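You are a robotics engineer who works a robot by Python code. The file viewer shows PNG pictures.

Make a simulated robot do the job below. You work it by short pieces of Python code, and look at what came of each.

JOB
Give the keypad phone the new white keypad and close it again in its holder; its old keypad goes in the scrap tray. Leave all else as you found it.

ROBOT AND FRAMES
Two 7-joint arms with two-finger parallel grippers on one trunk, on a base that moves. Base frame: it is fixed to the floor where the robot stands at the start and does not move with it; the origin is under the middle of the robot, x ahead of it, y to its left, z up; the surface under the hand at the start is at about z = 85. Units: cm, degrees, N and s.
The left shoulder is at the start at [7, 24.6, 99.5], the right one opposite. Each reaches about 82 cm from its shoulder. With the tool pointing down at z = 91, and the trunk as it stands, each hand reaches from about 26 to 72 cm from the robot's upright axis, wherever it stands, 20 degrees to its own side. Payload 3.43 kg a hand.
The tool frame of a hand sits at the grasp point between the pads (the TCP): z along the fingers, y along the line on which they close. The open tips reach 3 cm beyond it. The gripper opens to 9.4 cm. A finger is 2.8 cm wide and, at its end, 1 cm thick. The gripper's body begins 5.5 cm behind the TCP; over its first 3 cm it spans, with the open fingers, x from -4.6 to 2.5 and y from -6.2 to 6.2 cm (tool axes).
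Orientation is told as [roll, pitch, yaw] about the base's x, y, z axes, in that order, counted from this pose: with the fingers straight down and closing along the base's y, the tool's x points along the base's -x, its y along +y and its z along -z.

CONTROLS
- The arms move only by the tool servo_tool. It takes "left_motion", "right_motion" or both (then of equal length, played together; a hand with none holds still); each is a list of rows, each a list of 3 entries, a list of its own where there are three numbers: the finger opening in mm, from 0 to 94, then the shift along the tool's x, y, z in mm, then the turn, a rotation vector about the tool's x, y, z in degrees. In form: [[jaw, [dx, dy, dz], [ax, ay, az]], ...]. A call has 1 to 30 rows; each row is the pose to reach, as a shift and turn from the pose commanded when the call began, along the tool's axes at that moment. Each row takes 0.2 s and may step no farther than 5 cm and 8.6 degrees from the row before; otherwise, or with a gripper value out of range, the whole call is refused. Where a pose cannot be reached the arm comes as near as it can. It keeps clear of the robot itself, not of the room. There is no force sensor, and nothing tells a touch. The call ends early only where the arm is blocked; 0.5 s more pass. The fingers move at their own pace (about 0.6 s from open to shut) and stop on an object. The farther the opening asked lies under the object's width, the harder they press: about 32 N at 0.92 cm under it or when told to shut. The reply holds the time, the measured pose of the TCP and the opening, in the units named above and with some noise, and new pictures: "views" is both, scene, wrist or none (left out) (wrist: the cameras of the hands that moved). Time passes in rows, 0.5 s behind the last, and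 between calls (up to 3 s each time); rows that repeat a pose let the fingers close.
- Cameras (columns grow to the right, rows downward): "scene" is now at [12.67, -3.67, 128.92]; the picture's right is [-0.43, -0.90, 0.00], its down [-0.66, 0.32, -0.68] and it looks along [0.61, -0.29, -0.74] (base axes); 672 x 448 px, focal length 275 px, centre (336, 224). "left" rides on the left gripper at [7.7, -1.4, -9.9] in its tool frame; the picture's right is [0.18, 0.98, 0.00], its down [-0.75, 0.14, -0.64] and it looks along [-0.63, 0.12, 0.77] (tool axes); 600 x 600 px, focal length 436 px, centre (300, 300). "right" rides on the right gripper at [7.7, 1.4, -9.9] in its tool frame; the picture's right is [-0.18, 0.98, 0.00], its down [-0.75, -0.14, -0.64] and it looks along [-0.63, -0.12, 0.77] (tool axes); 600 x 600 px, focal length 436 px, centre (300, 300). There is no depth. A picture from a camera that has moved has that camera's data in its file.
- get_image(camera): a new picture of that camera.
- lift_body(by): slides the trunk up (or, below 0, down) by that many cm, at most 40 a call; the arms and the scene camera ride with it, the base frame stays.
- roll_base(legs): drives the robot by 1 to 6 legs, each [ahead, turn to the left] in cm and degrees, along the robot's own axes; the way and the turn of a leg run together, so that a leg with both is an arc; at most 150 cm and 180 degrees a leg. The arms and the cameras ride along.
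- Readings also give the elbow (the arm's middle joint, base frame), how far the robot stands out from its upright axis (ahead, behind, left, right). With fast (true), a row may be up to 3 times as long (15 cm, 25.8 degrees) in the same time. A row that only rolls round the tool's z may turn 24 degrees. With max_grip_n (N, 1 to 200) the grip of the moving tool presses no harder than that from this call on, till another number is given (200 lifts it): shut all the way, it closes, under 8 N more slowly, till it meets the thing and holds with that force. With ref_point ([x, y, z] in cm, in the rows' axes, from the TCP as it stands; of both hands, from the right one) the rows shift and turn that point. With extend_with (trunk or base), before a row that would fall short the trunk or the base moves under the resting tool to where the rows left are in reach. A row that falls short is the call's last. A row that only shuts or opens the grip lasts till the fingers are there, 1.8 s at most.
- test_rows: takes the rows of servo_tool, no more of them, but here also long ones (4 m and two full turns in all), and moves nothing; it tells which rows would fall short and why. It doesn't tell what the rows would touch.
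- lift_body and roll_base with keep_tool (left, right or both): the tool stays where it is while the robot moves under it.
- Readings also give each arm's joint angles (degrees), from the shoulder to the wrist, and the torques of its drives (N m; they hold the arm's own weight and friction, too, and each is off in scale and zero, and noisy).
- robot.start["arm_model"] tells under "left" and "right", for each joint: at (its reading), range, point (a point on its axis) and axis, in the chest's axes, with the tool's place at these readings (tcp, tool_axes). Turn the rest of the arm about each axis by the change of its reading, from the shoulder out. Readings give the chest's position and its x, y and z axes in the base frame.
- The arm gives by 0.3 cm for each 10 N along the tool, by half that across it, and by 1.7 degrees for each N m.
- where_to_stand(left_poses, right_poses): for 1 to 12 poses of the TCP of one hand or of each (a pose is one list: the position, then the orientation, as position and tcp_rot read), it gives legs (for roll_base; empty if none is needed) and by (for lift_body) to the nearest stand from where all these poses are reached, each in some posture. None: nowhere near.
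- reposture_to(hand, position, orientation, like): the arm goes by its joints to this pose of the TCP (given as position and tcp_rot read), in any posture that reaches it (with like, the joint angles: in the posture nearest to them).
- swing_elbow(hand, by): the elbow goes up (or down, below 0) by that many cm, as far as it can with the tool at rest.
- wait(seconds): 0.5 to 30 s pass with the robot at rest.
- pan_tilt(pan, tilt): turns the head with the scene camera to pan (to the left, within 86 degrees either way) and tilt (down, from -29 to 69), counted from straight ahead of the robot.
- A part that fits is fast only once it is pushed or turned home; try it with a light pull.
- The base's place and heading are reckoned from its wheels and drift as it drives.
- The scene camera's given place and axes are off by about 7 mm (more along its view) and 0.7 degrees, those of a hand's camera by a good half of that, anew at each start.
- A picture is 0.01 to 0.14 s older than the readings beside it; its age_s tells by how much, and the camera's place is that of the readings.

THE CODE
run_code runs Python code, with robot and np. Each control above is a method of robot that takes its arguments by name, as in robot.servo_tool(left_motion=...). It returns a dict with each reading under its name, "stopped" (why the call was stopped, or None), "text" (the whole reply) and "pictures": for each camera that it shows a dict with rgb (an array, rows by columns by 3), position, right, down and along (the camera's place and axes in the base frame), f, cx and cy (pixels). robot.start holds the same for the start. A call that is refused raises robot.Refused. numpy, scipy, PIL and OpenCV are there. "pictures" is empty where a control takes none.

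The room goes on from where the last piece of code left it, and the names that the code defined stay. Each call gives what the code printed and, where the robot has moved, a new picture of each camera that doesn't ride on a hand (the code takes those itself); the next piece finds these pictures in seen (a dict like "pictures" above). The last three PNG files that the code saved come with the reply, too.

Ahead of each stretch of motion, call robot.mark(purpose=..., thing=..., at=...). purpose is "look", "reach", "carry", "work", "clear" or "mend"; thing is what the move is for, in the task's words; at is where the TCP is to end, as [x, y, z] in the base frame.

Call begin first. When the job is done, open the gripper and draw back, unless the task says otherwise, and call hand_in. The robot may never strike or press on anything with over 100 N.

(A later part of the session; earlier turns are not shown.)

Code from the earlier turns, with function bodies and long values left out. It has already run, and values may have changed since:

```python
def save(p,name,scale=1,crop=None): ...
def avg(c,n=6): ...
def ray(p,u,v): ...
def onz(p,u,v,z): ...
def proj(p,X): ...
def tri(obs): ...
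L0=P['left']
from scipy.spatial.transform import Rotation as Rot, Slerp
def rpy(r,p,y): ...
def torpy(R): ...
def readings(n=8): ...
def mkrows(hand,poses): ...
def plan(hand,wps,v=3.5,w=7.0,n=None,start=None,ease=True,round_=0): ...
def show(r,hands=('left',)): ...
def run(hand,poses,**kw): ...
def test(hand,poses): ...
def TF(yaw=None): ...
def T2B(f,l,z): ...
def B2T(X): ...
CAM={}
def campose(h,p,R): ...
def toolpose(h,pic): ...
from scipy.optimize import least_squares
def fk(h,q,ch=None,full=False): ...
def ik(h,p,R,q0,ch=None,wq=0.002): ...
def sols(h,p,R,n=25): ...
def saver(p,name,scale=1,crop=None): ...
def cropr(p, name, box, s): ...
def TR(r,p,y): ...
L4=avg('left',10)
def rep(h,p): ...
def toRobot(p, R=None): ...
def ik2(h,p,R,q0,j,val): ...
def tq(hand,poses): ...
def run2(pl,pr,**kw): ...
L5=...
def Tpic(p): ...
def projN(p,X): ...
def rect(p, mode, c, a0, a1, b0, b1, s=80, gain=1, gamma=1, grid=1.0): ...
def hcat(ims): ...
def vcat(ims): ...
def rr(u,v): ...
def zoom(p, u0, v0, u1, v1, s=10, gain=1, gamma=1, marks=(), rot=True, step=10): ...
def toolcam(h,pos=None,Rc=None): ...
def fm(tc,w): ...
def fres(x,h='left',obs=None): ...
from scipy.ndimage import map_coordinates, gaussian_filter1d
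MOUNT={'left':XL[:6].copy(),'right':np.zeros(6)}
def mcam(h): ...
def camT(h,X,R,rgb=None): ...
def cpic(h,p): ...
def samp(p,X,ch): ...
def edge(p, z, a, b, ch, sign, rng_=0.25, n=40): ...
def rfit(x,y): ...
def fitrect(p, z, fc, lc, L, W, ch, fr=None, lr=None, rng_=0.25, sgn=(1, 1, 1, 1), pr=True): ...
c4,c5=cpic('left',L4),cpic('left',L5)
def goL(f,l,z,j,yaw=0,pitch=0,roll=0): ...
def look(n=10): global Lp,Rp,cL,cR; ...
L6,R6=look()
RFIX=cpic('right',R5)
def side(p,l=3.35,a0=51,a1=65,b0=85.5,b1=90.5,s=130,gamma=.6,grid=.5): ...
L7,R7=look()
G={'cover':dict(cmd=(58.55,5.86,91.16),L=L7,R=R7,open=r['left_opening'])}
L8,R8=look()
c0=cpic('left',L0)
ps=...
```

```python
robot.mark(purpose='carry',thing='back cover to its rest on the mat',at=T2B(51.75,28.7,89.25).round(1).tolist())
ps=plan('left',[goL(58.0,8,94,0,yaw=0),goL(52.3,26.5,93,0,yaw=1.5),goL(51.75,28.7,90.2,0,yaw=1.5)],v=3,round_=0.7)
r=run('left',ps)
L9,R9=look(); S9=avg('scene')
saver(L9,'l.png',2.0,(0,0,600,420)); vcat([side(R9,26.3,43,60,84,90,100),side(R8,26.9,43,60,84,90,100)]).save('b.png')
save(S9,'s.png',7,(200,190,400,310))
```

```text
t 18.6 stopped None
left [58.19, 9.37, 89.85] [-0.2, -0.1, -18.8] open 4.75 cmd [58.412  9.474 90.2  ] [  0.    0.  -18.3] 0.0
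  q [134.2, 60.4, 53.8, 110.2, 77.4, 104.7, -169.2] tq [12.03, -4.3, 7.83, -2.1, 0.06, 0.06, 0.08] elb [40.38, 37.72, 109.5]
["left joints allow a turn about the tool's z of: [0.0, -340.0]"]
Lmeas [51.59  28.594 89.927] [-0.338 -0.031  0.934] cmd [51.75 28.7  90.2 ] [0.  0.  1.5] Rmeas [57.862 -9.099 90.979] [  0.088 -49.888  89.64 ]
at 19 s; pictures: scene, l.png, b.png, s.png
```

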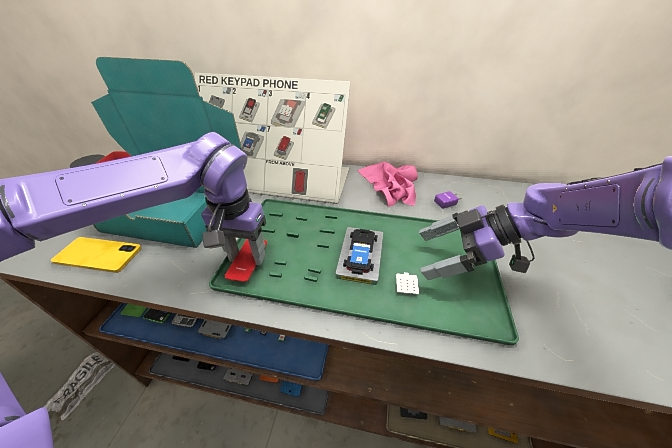

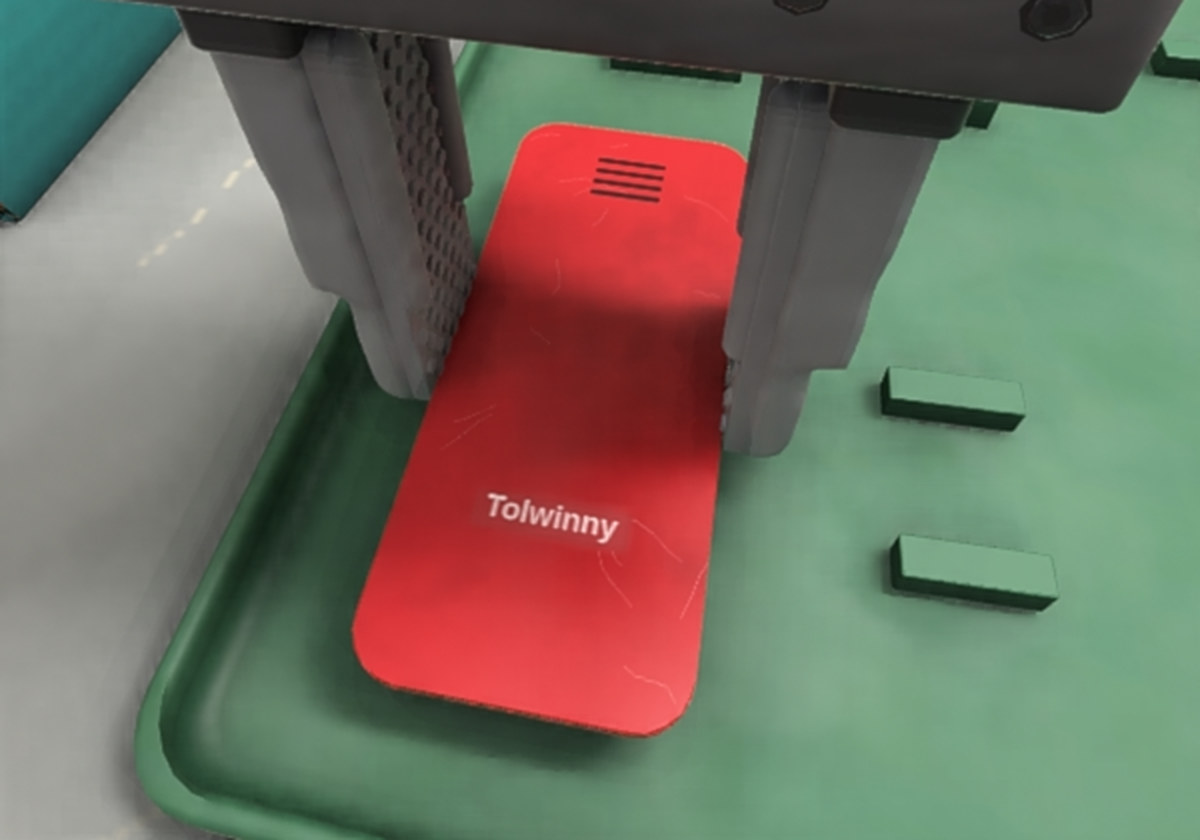

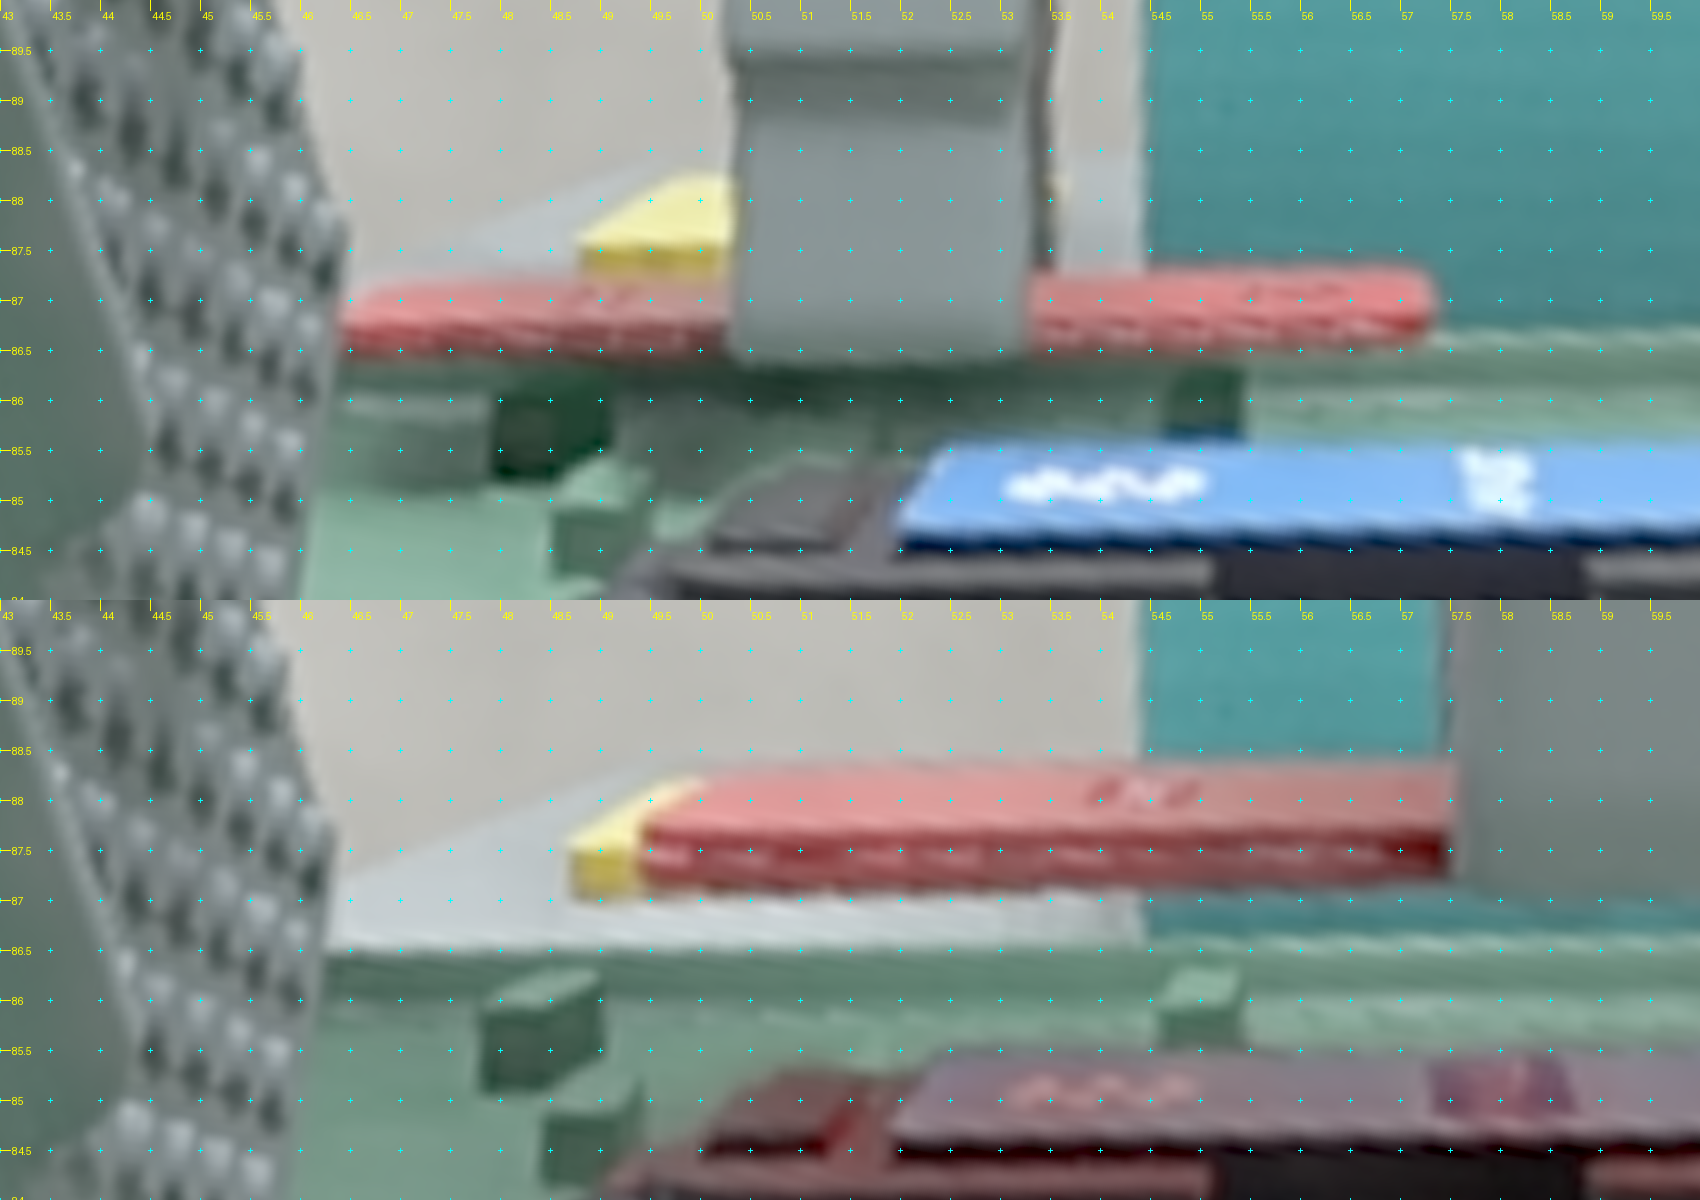

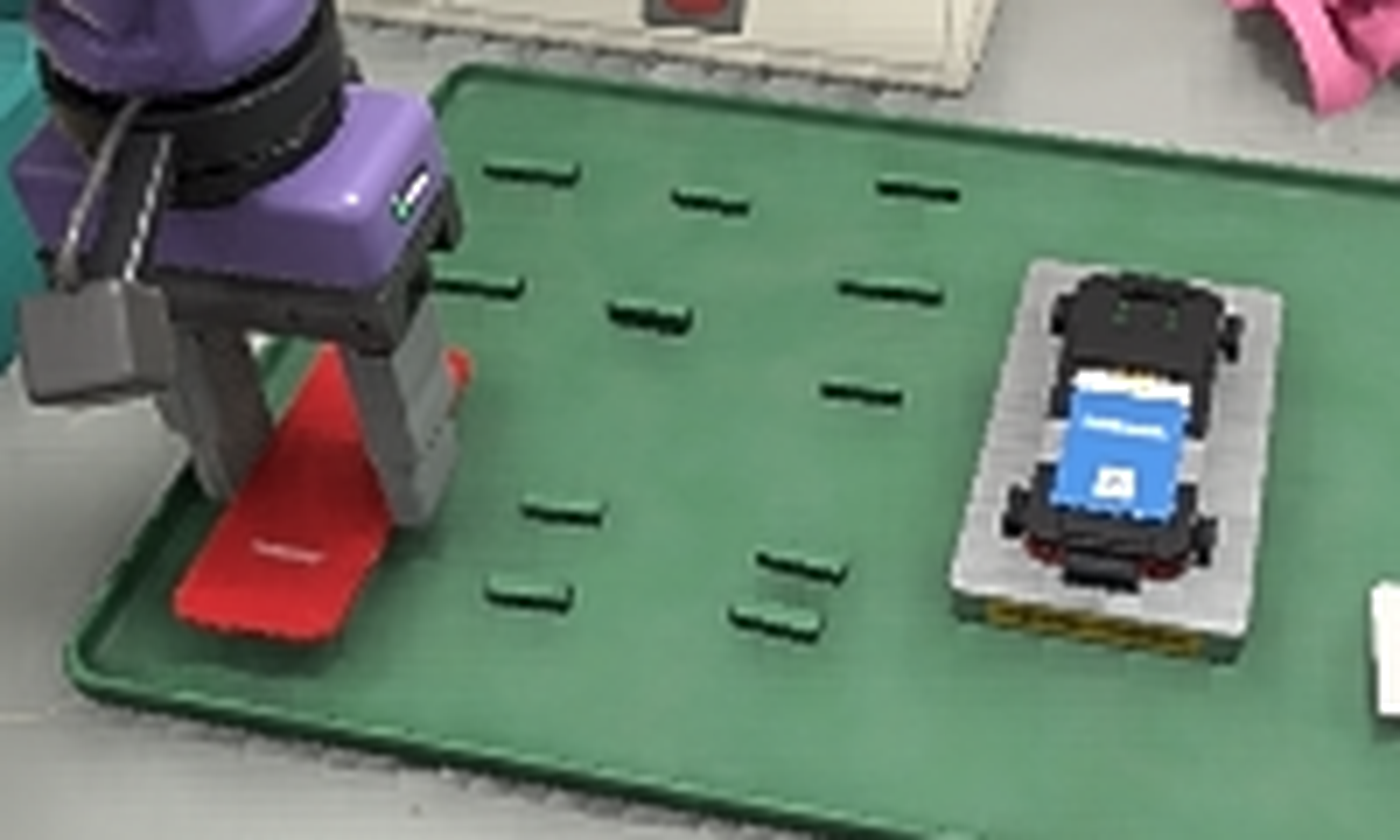

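```python
c9=cpic('left',L9)
rect(c9,'top',85.8,19,36,44,64,60).save('a.png')
```

```text
at 19 s; pictures: a.png
```

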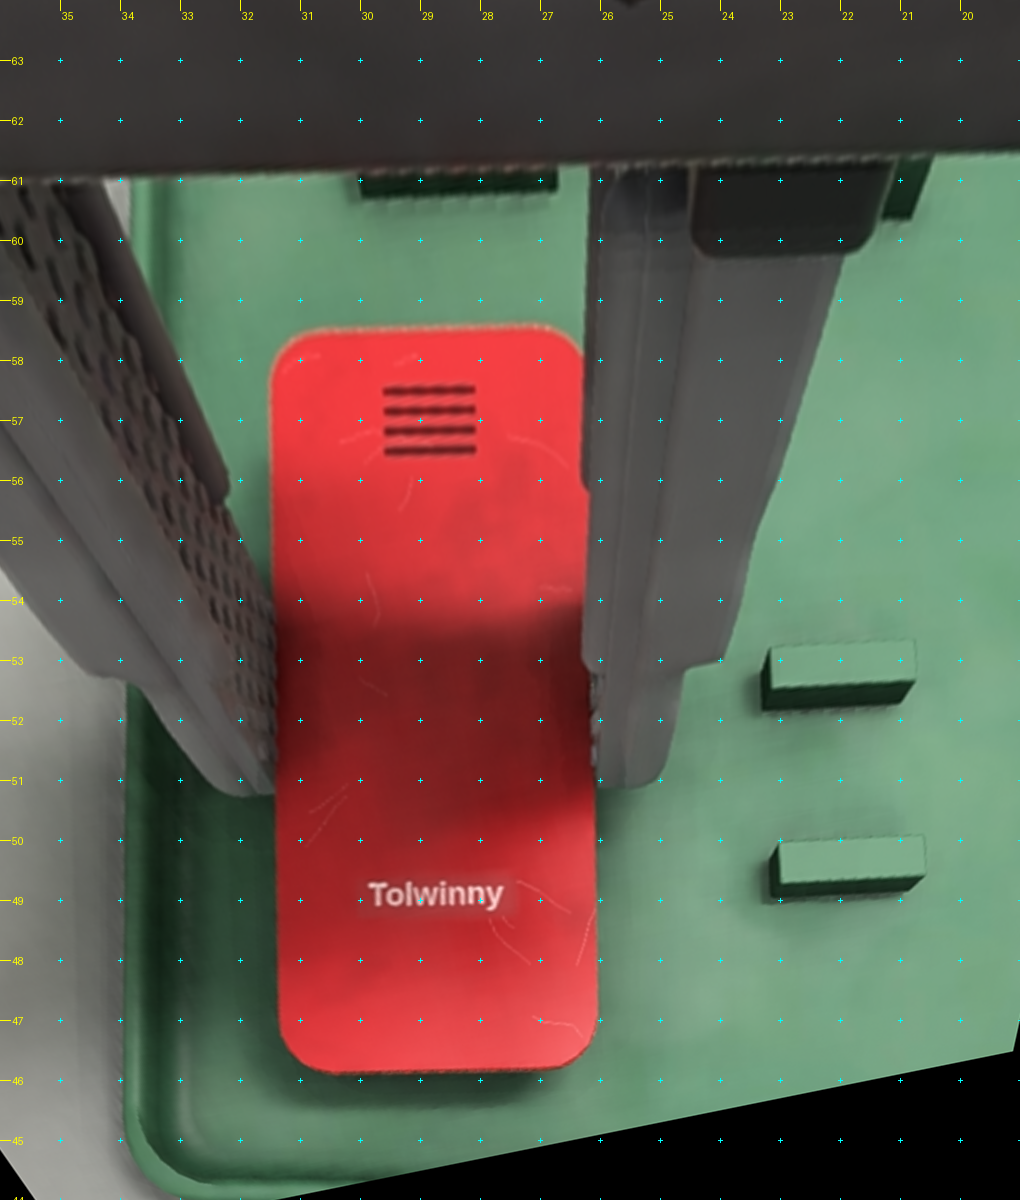

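```python
r=run('left',[goL(51.75,28.64,89.75,0,yaw=1.5),goL(51.75,28.6,89.44,0,yaw=1.5)])
L10,R10=look()
vcat([side(R10,26.3,43,60,84,90,100)]).save('b.png')
G['cover']['rest']=(51.75,28.6,89.44,1.5); G['cover']['Lrest']=L10
d=np.abs(L10['rgb']-L9['rgb']).mean(2)
hcat([zoom(L9,200,30,450,380,3),zoom(L10,200,30,450,380,3)]).save('a.png')
```

```text
t 19.6 stopped None
left [58.23, 9.41, 89.07] [-0.2, 0.0, -18.8] open 4.75 cmd [58.378  9.38  89.44 ] [  0.    0.  -18.3] 0
  q [133.5, 60.7, 53.6, 110.6, 77.2, 103.7, -168.4] tq [12.03, -5.29, 8.35, -2.13, 0.24, 0.02, 0.13] elb [40.55, 37.93, 109.35]
["left joints allow a turn about the tool's z of: [0.0, -340.0]"]
Lmeas [51.733 28.788 89.163] [-0.204 -0.051  0.964] cmd [51.75 28.6  89.44] [0.  0.  1.5] Rmeas [57.86  -9.099 90.978] [  0.082 -49.883  89.652]
at 20 s; pictures: scene, b.png, a.png
```

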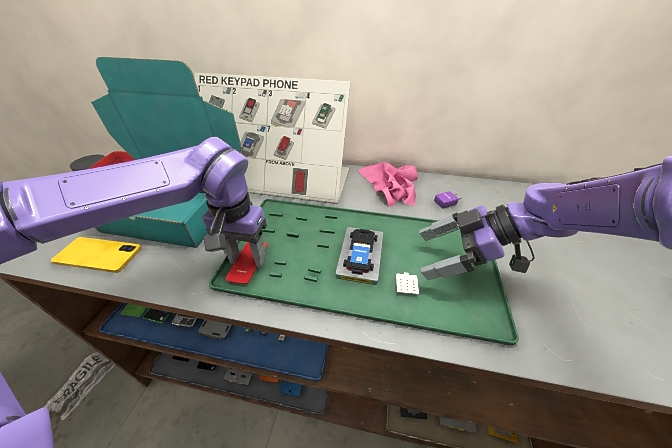

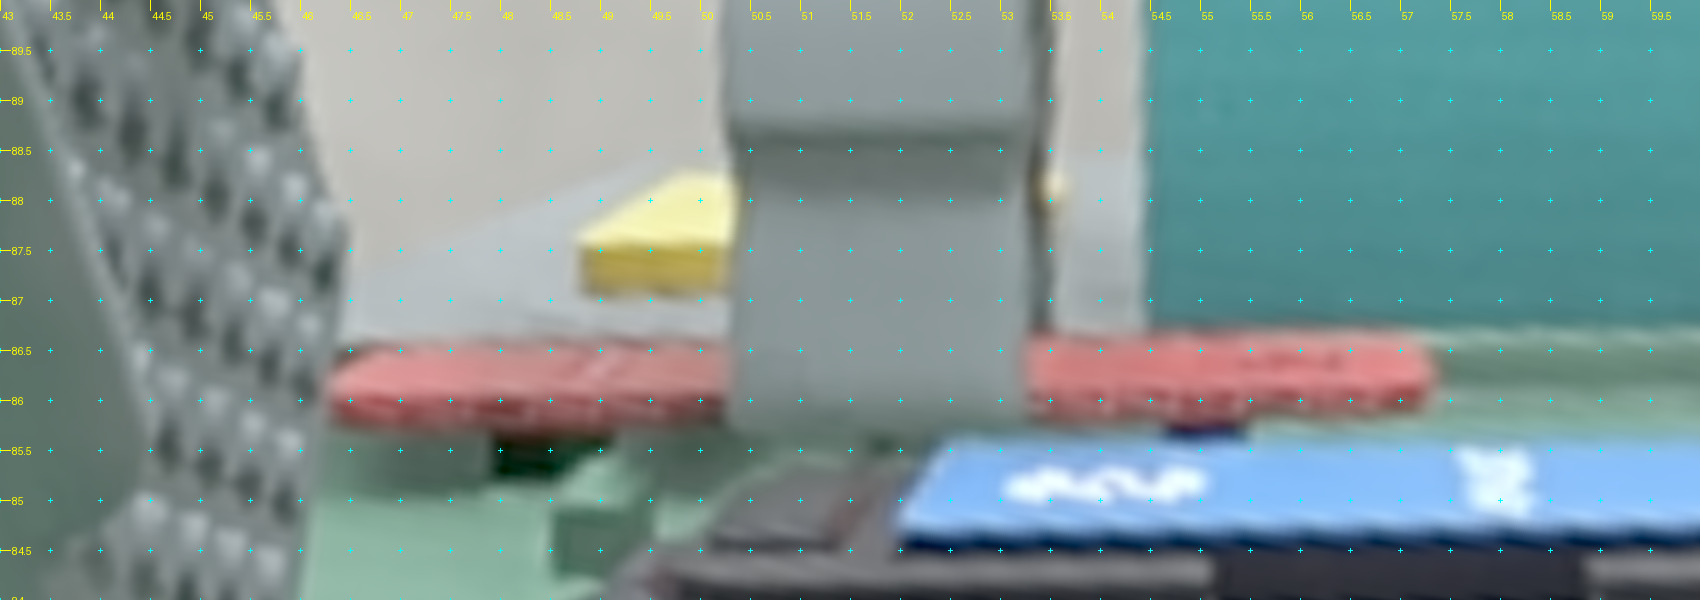

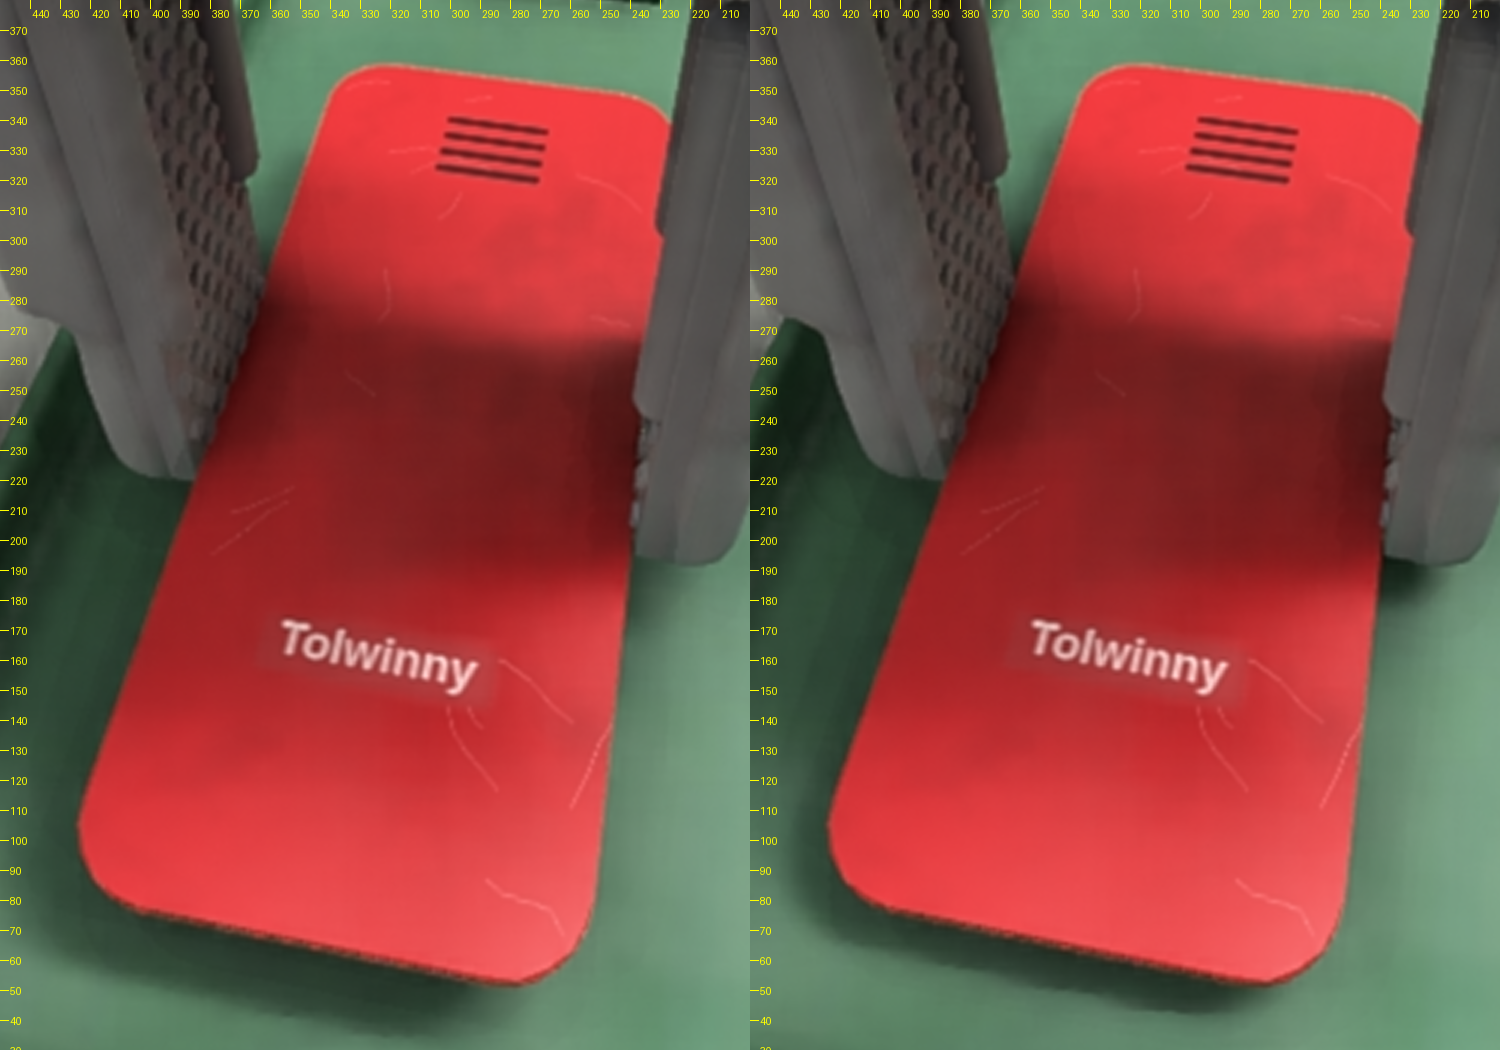

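```python
robot.mark(purpose='clear',thing='back cover',at=T2B(51.75,28.6,91).round(1).tolist())
r=run('left',[goL(51.75,28.6,89.44,57,yaw=1.5)])
L11,R11=look(4); G['cover']['Lopen']=L11
robot.mark(purpose='reach',thing='battery',at=T2B(56.83,5.86,91.25).round(1).tolist())
ps=plan('left',[goL(51.75,28.6,91.5,57,yaw=1.5),goL(52.5,25,94,55,yaw=1.5),goL(56.5,7.5,94,45,pitch=-10),goL(56.83,5.86,92.7,44,pitch=-10)],v=3.2,round_=0.5)
print([B2T(p[0]).round(1).tolist() for p in ps]); t=tq('left',ps); print(t)
if t.startswith('every'):
    r=run('left',ps); L12,R12=look()
    saver(L12,'l.png',2.6,(0,0,600,420)); side(R12).save('b.png'); hcat([zoom(L10,200,30,450,380,3),zoom(L11,200,30,450,380,3)]).save('a.png')
```

```text
t 20.3 stopped None
left [58.25, 9.36, 89.04] [-0.3, -0.1, -18.4] open 5.73 cmd [58.378  9.38  89.44 ] [  0.    0.  -18.3] 57
  q [133.4, 60.5, 53.6, 110.5, 77.3, 103.6, -168.0] tq [12.27, -5.11, 8.03, -2.01, 0.16, 0.07, 0.03] elb [40.55, 37.93, 109.35]
["left joints allow a turn about the tool's z of: [0.0, -340.0]"]
Lmeas [51.598 28.656 89.091] [-0.161  0.039  1.477] cmd [51.75 28.6  89.44] [0.  0.  1.5] Rmeas [57.861 -9.099 90.978] [  0.092 -49.885  89.641]
[[51.8, 28.5, 90.7], [52.1, 27.1, 92.5], [52.6, 24.4, 93.9], [53.3, 21.4, 94.0], [54.0, 18.4, 94.0], [54.7, 15.3, 94.0], [55.4, 12.3, 94.0], [56.1, 9.2, 94.0], [56.6, 6.8, 93.4], [56.8, 5.9, 92.7]]
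every row is in reach
t 22.8 stopped None
left [55.27, -13.77, 92.23] [0.1, -9.9, -20.3] open 4.47 cmd [ 55.455 -13.737  92.7  ] [ -0.  -10.  -19.8] 44.0
  q [123.4, 23.3, 68.7, 93.4, 83.2, 93.3, -144.1] tq [15.57, 0.92, 7.98, -3.17, -0.1, -0.1, 0.12] elb [45.52, 19.91, 113.99]
["left joints allow a turn about the tool's z of: [20.0, -320.0]"]
Lmeas [56.789  5.835 92.309] [-0.013 -9.885 -0.348] cmd [56.83  5.86 92.7 ] [ -0. -10.   0.] Rmeas [57.86  -9.099 90.985] [  0.075 -49.871  89.658]
at 23 s; pictures: scene, l.png, b.png, a.png
```

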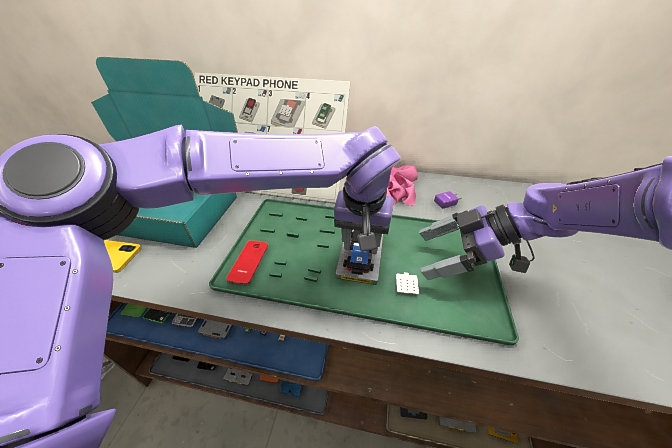

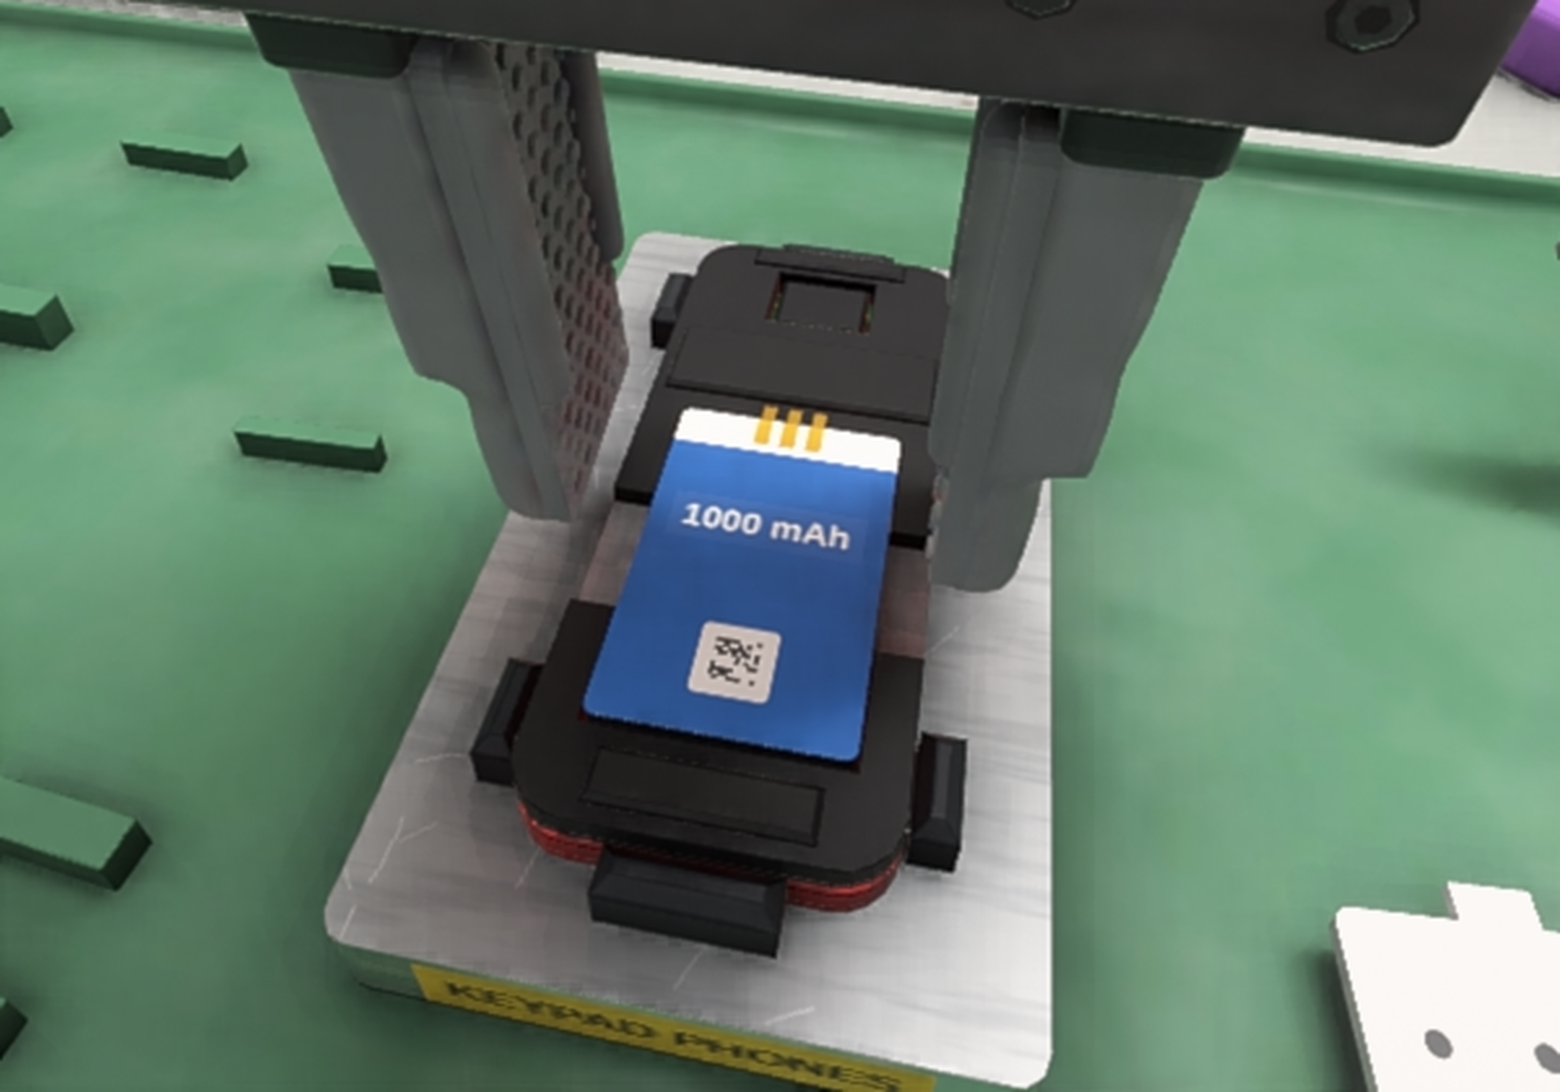

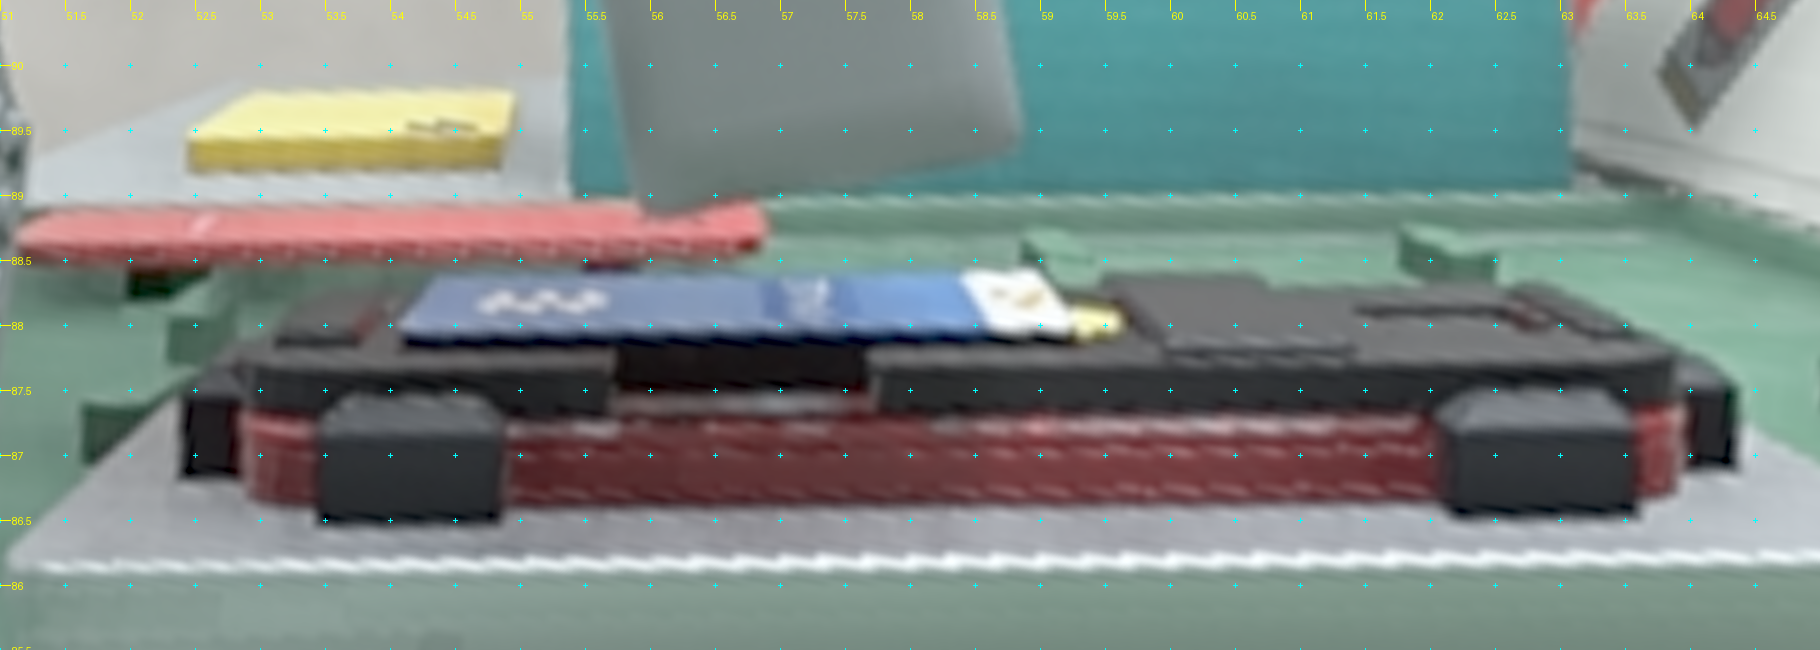

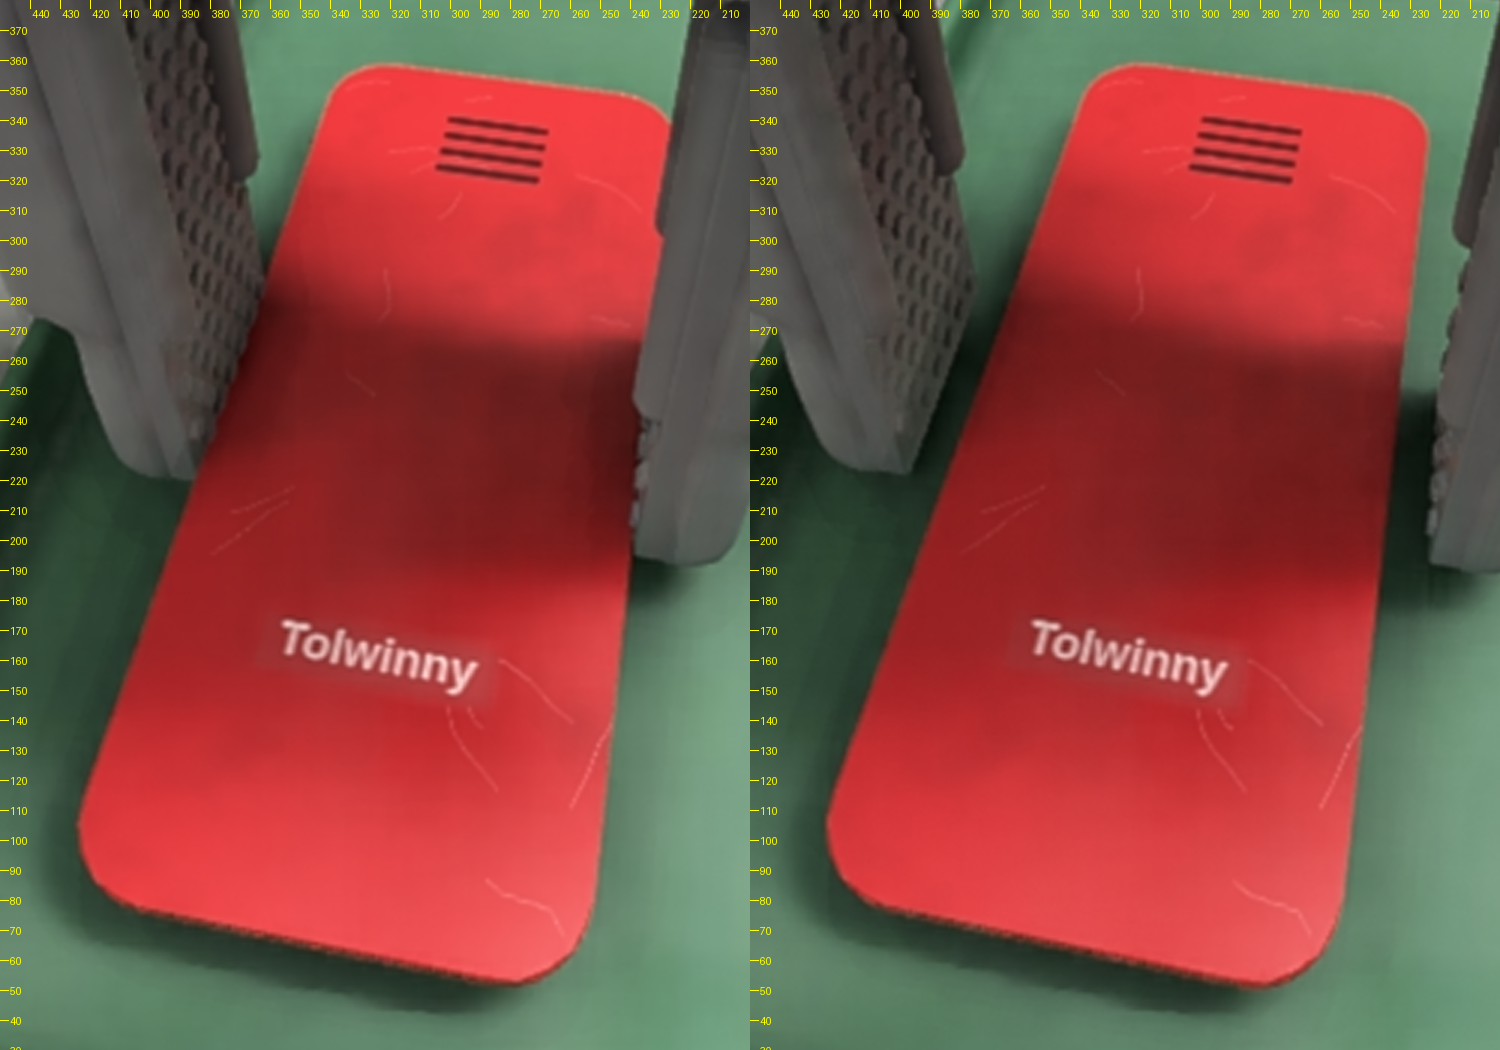

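```python
HC=np.array([58.35,5.75,86.6]); HL,HW=14.0,8.4
def seg_edges(p,A,B,nrm,ch,rng_,n,minc=8):
    # 3D segment, outward normal nrm; returns pixel positions of the strongest falling (outward) edge
    ds=np.arange(-rng_,rng_,0.005); t=(B-A)/np.linalg.norm(B-A); img=p['rgb']@np.array(ch,float); out=[]
    for s in np.linspace(0,1,n):
        c=A+(B-A)*s
        Q=c+ds[:,None,None]*nrm+np.linspace(-.07,.07,5)[None,:,None]*t
        uv=projN(p,Q)-.5
        if uv.min()<1 or uv.max()>598: continue
        v=map_coordinates(img,[uv[...,1],uv[...,0]],order=1).mean(1)
        g=-gaussian_filter1d(v,4,order=1,mode='nearest'); i=np.argmax(g)
        if i<8 or i>len(g)-9: continue
        con=v[max(i-14,0)]-v[min(i+14,len(v)-1)]
        if con<minc: continue
        w=np.clip(g-g[i]*0.5,0,None)*(abs(np.arange(len(g))-i)<16)
        out.append(projN(p,c+nrm*(w@ds)/w.sum()))
    return np.array(out).reshape(-1,2)
def linedist(p,A,B,uv):
    a,b=projN(p,A),projN(p,B); t=(b-a)/np.linalg.norm(b-a); return (uv-a)@np.array([-t[1],t[0]])
def hsegs():
    f0,f1,l0,l1,z=HC[0]-HL/2,HC[0]+HL/2,HC[1]-HW/2,HC[1]+HW/2,HC[2]; m=0.55; V=lambda *a:np.array(a,float)
    ng=[1,-1,0.]
    return [(V(f0+m,l1,z),V(f1-m,l1,z),V(0,1,0),ng,50,15),(V(f0+m,l0,z),V(f1-m,l0,z),V(0,-1,0),ng,50,15),
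            (V(f0,l0+m,z),V(f0,l1-m,z),V(-1,0,0),[0,0,1.],35,25),(V(f1,l0+m,z),V(f1,l1-m,z),V(1,0,0),ng,45,15)]
def greenish(p,uv):
    c=p['rgb'][np.clip(uv[:,1].astype(int),0,599),np.clip(uv[:,0].astype(int),0,599)]; return c
def hpose(h,pic,pr=True,srot=0.12,init=None,dbg=False):
    X0,R0=toolpose(h,pic); X0=TF().T@X0; R0=TF(0.25)@TF().T@R0
    x=np.zeros(6) if init is None else np.r_[np.array(init)-X0,0,0,0]
    mk=lambda x:camT(h,X0+x[:3],Rot.from_rotvec(np.radians(x[3:])).as_matrix()@R0,pic['rgb'])
    for rg in (0.55,0.2,0.12):
        c=mk(x); E=[]
        for k,(A,B,nr,ch,n,mc) in enumerate(hsegs()):
            uv=seg_edges(c,A,B,nr,ch,rg,n,mc)
            if len(uv):
                d=projN(c,(A+B)/2+nr*0.12)-projN(c,(A+B)/2); d=d/np.linalg.norm(d)*2.5
                ci=greenish(c,uv-d); co=greenish(c,uv+d)
                ok=(ci.min(1)>95)&(np.ptp(ci,axis=1)<35)
                if k!=2: ok&=(co[:,1]-co[:,0]>12)
                uv=uv[ok]
            E.append((A,B,uv))
        def res(x):
            c=mk(x); return np.r_[np.concatenate([linedist(c,A,B,uv) for A,B,uv in E])/0.5,x[3:]/srot*np.array([1,1,.3]),x[:3]/0.5]
        s=least_squares(res,x,loss='soft_l1'); x=s.x
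    c=mk(x)
    if pr: print('hpose',c['X'],torpy(c['R']),'d',x,'n',[len(e[2]) for e in E],'rms',np.round([np.sqrt(np.mean(linedist(c,*e)**2)) if len(e[2]) else -1 for e in E],2))
    c['E']=E
    return c
for n,p in dict(L4=L4,L5=L5,L6=L6,L7=L7,L8=L8,L12=L12).items(): print(n,end=' '); c=hpose('left',p)
for n,p in dict(L4=L4,L5=L5,L6=L6,L7=L7,L8=L8,L12=L12).items(): print(n,end=' '); c=hpose('left',p,srot=3)
h12=hpose('left',L12)
rect(h12,'top',87.85,1,10.5,51,66,80,gamma=.6).save('a.png')
```

```text
L4 hpose [58.986  5.305 99.589] [-0.133 -0.373 -0.035] d [ 0.092  0.154 -0.247  0.084 -0.077 -0.002] n [47, 43, 0, 45] rms [ 0.1   0.08 -1.    0.11]
L5 hpose [57.266  5.221 93.568] [ 0.045 -0.463 -0.022] d [ 0.001 -0.006 -0.148  0.099 -0.337 -0.026] n [50, 50, 35, 16] rms [0.06 0.1  0.15 0.13]
L6 hpose [58.426  5.692 91.027] [-0.015 -0.253  0.072] d [ 0.051 -0.006 -0.171  0.108 -0.252  0.13 ] n [32, 22, 11, 12] rms [0.17 0.12 0.12 0.24]
L7 hpose [58.414  5.782 90.822] [-0.063 -0.303  0.031] d [ 0.004 -0.019 -0.232  0.009 -0.335  0.122] n [24, 28, 11, 6] rms [0.12 0.12 0.1  0.18]
L8 hpose [58.286  5.864 92.283] [-0.136 -0.247  0.027] d [-0.062 -0.039 -0.166  0.007 -0.156  0.08 ] n [26, 31, 10, 1] rms [0.09 0.12 0.13 0.36]
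L12 hpose [56.709  5.791 92.124] [  0.123 -10.102   0.015] d [-0.08  -0.044 -0.185  0.134 -0.217  0.136] n [28, 32, 31, 9] rms [0.2  0.05 0.75 0.13]
L4 hpose [58.915  5.243 99.58 ] [ 0.128 -0.623 -0.047] d [ 0.022  0.092 -0.255  0.345 -0.328 -0.012] n [49, 43, 0, 45] rms [ 0.07  0.08 -1.    0.07]
L5 hpose [57.26   5.195 93.557] [ 0.242 -0.535 -0.02 ] d [-0.006 -0.032 -0.159  0.295 -0.409 -0.022] n [50, 50, 35, 16] rms [0.05 0.11 0.13 0.07]
L6 hpose [58.421  5.667 91.021] [ 0.253 -0.312  0.069] d [ 0.046 -0.032 -0.177  0.376 -0.31   0.128] n [32, 21, 11, 13] rms [0.17 0.12 0.12 0.15]
L7 hpose [58.406  5.832 90.84 ] [-0.594 -0.416  0.028] d [-0.004  0.03  -0.214 -0.522 -0.447  0.118] n [24, 28, 11, 5] rms [0.09 0.11 0.1  0.09]
L8 hpose [58.267  5.886 92.296] [-0.319 -0.448  0.018] d [-0.081 -0.018 -0.153 -0.176 -0.357  0.07 ] n [26, 31, 10, 1] rms [0.08 0.1  0.13 0.04]
L12 hpose [56.713  5.735 92.107] [  0.621 -10.089  -0.049] d [-0.076 -0.1   -0.201  0.625 -0.205  0.158] n [27, 32, 31, 9] rms [0.1  0.06 0.71 0.16]
hpose [56.709  5.791 92.124] [  0.123 -10.102   0.015] d [-0.08  -0.044 -0.185  0.134 -0.217  0.136] n [28, 32, 31, 9] rms [0.2  0.05 0.75 0.13]
at 23 s; pictures: a.png
```

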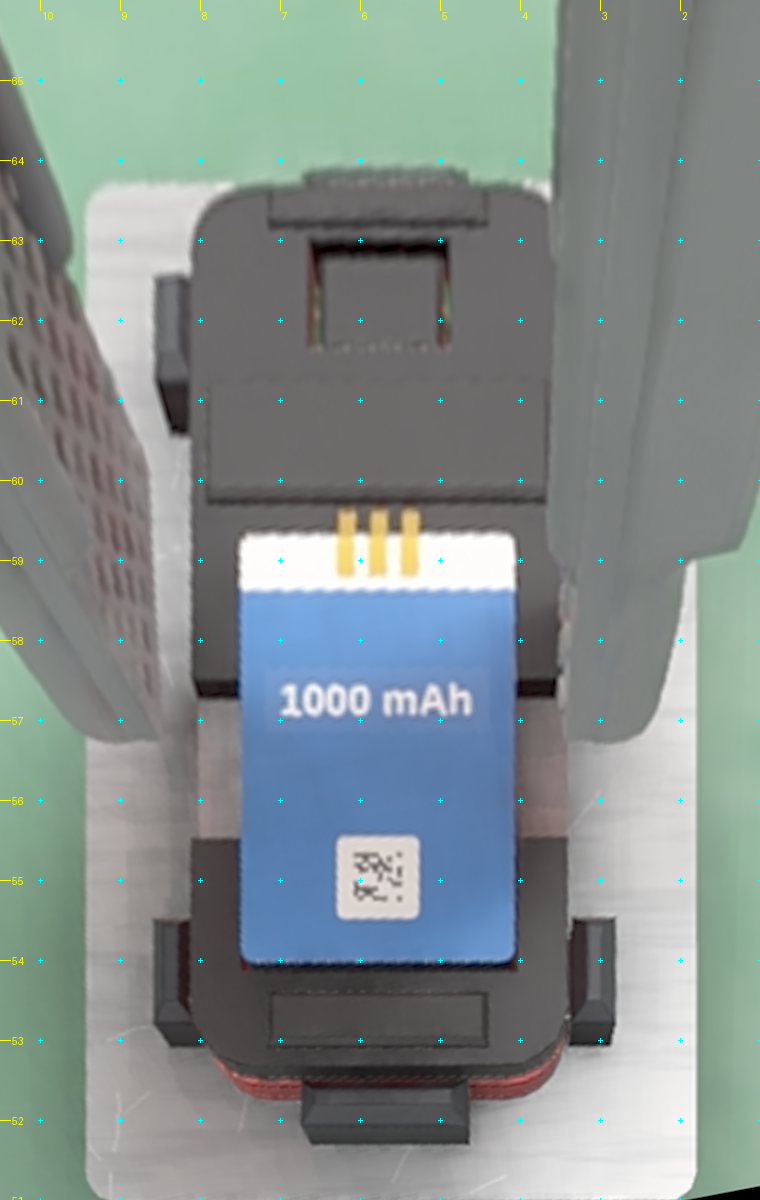

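```python
# remove the mount's small turn bias, about the fingertips
ds=[]
for p in (L4,L5,L6,L7,L8,L12):
    c=hpose('left',p,pr=False,srot=3); R0=TF(0.25)@TF().T@toolpose('left',p)[1]
    ds.append(np.degrees(Rot.from_matrix(R0.T@c['R']).as_rotvec()))
dl=np.array(ds).mean(0); print(dl); dl[2]=0; dl[0]*=0.7
D=Rot.from_rotvec(np.radians(dl)).as_matrix(); pos,Rc=mcam('left'); tip=np.array([0,0,3.])
pos2=tip+D@(pos-tip); Rc2=D@Rc
MOUNT['left']=np.r_[pos2-CAM['left'][0],np.degrees(Rot.from_matrix(Rc2@CAM['left'][1].T).as_rotvec())]; print(MOUNT['left'])
for n,p in dict(L5=L5,L6=L6,L7=L7,L8=L8,L12=L12).items(): print(n,end=' '); c=hpose('left',p)
r=run('left',[goL(56.88,5.84,92.0,44,pitch=-10),goL(56.9,5.84,91.6,44,pitch=-10),goL(56.9,5.84,91.46,44,pitch=-10)])
L13,R13=look(); h13=hpose('left',L13)
saver(L13,'l.png',2.6,(0,0,600,420)); side(R13,3.35,53,61,86.5,89.5,220,grid=.25).save('b.png')
```

```text
[-0.16  -0.343 -0.054]
[ 0.383 -0.232 -0.088  0.085 -0.1    0.173]
L5 hpose [57.28   5.217 93.563] [ 0.01  -0.162 -0.023] d [ 0.015 -0.01  -0.153  0.063 -0.036 -0.026] n [50, 50, 35, 16] rms [0.05 0.11 0.14 0.09]
L6 hpose [58.439  5.688 91.024] [-0.028  0.034  0.059] d [ 0.064 -0.01  -0.174  0.095  0.035  0.117] n [32, 22, 11, 13] rms [0.17 0.12 0.12 0.19]
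L7 hpose [58.429  5.779 90.819] [-0.076  0.008  0.028] d [ 0.019 -0.022 -0.235 -0.004 -0.024  0.119] n [24, 28, 11, 6] rms [0.12 0.12 0.1  0.17]
L8 hpose [58.287  5.859 92.288] [-0.147 -0.085  0.017] d [-0.062 -0.045 -0.161 -0.004  0.007  0.07 ] n [26, 31, 10, 1] rms [0.08 0.1  0.13 0.08]
L12 hpose [56.724  5.79  92.123] [ 0.062 -9.802 -0.002] d [-0.065 -0.045 -0.185  0.074  0.082  0.108] n [27, 32, 31, 9] rms [0.11 0.06 0.74 0.14]
t 23.8 stopped None
left [55.4, -13.76, 91.11] [0.0, -10.0, -20.3] open 4.47 cmd [ 55.514 -13.779  91.46 ] [ -0.  -10.  -19.8] 44
  q [122.3, 23.7, 68.3, 94.3, 82.6, 91.9, -142.9] tq [15.5, 1.67, 7.5, -2.7, -0.04, -0.08, 0.07] elb [45.66, 19.99, 113.44]
["left joints allow a turn about the tool's z of: [30.0, -320.0]"]
Lmeas [56.753  5.895 91.191] [ -0.031 -10.025  -0.422] cmd [56.9   5.84 91.46] [ -0. -10.   0.] Rmeas [57.865 -9.108 90.979] [  0.087 -49.889  89.645]
hpose [56.701  5.81  90.994] [ 0.158 -9.827 -0.127] d [-0.052 -0.084 -0.197  0.187  0.198  0.078] n [24, 28, 34, 7] rms [0.29 0.11 0.89 0.21]
at 24 s; pictures: scene, l.png, b.png
```

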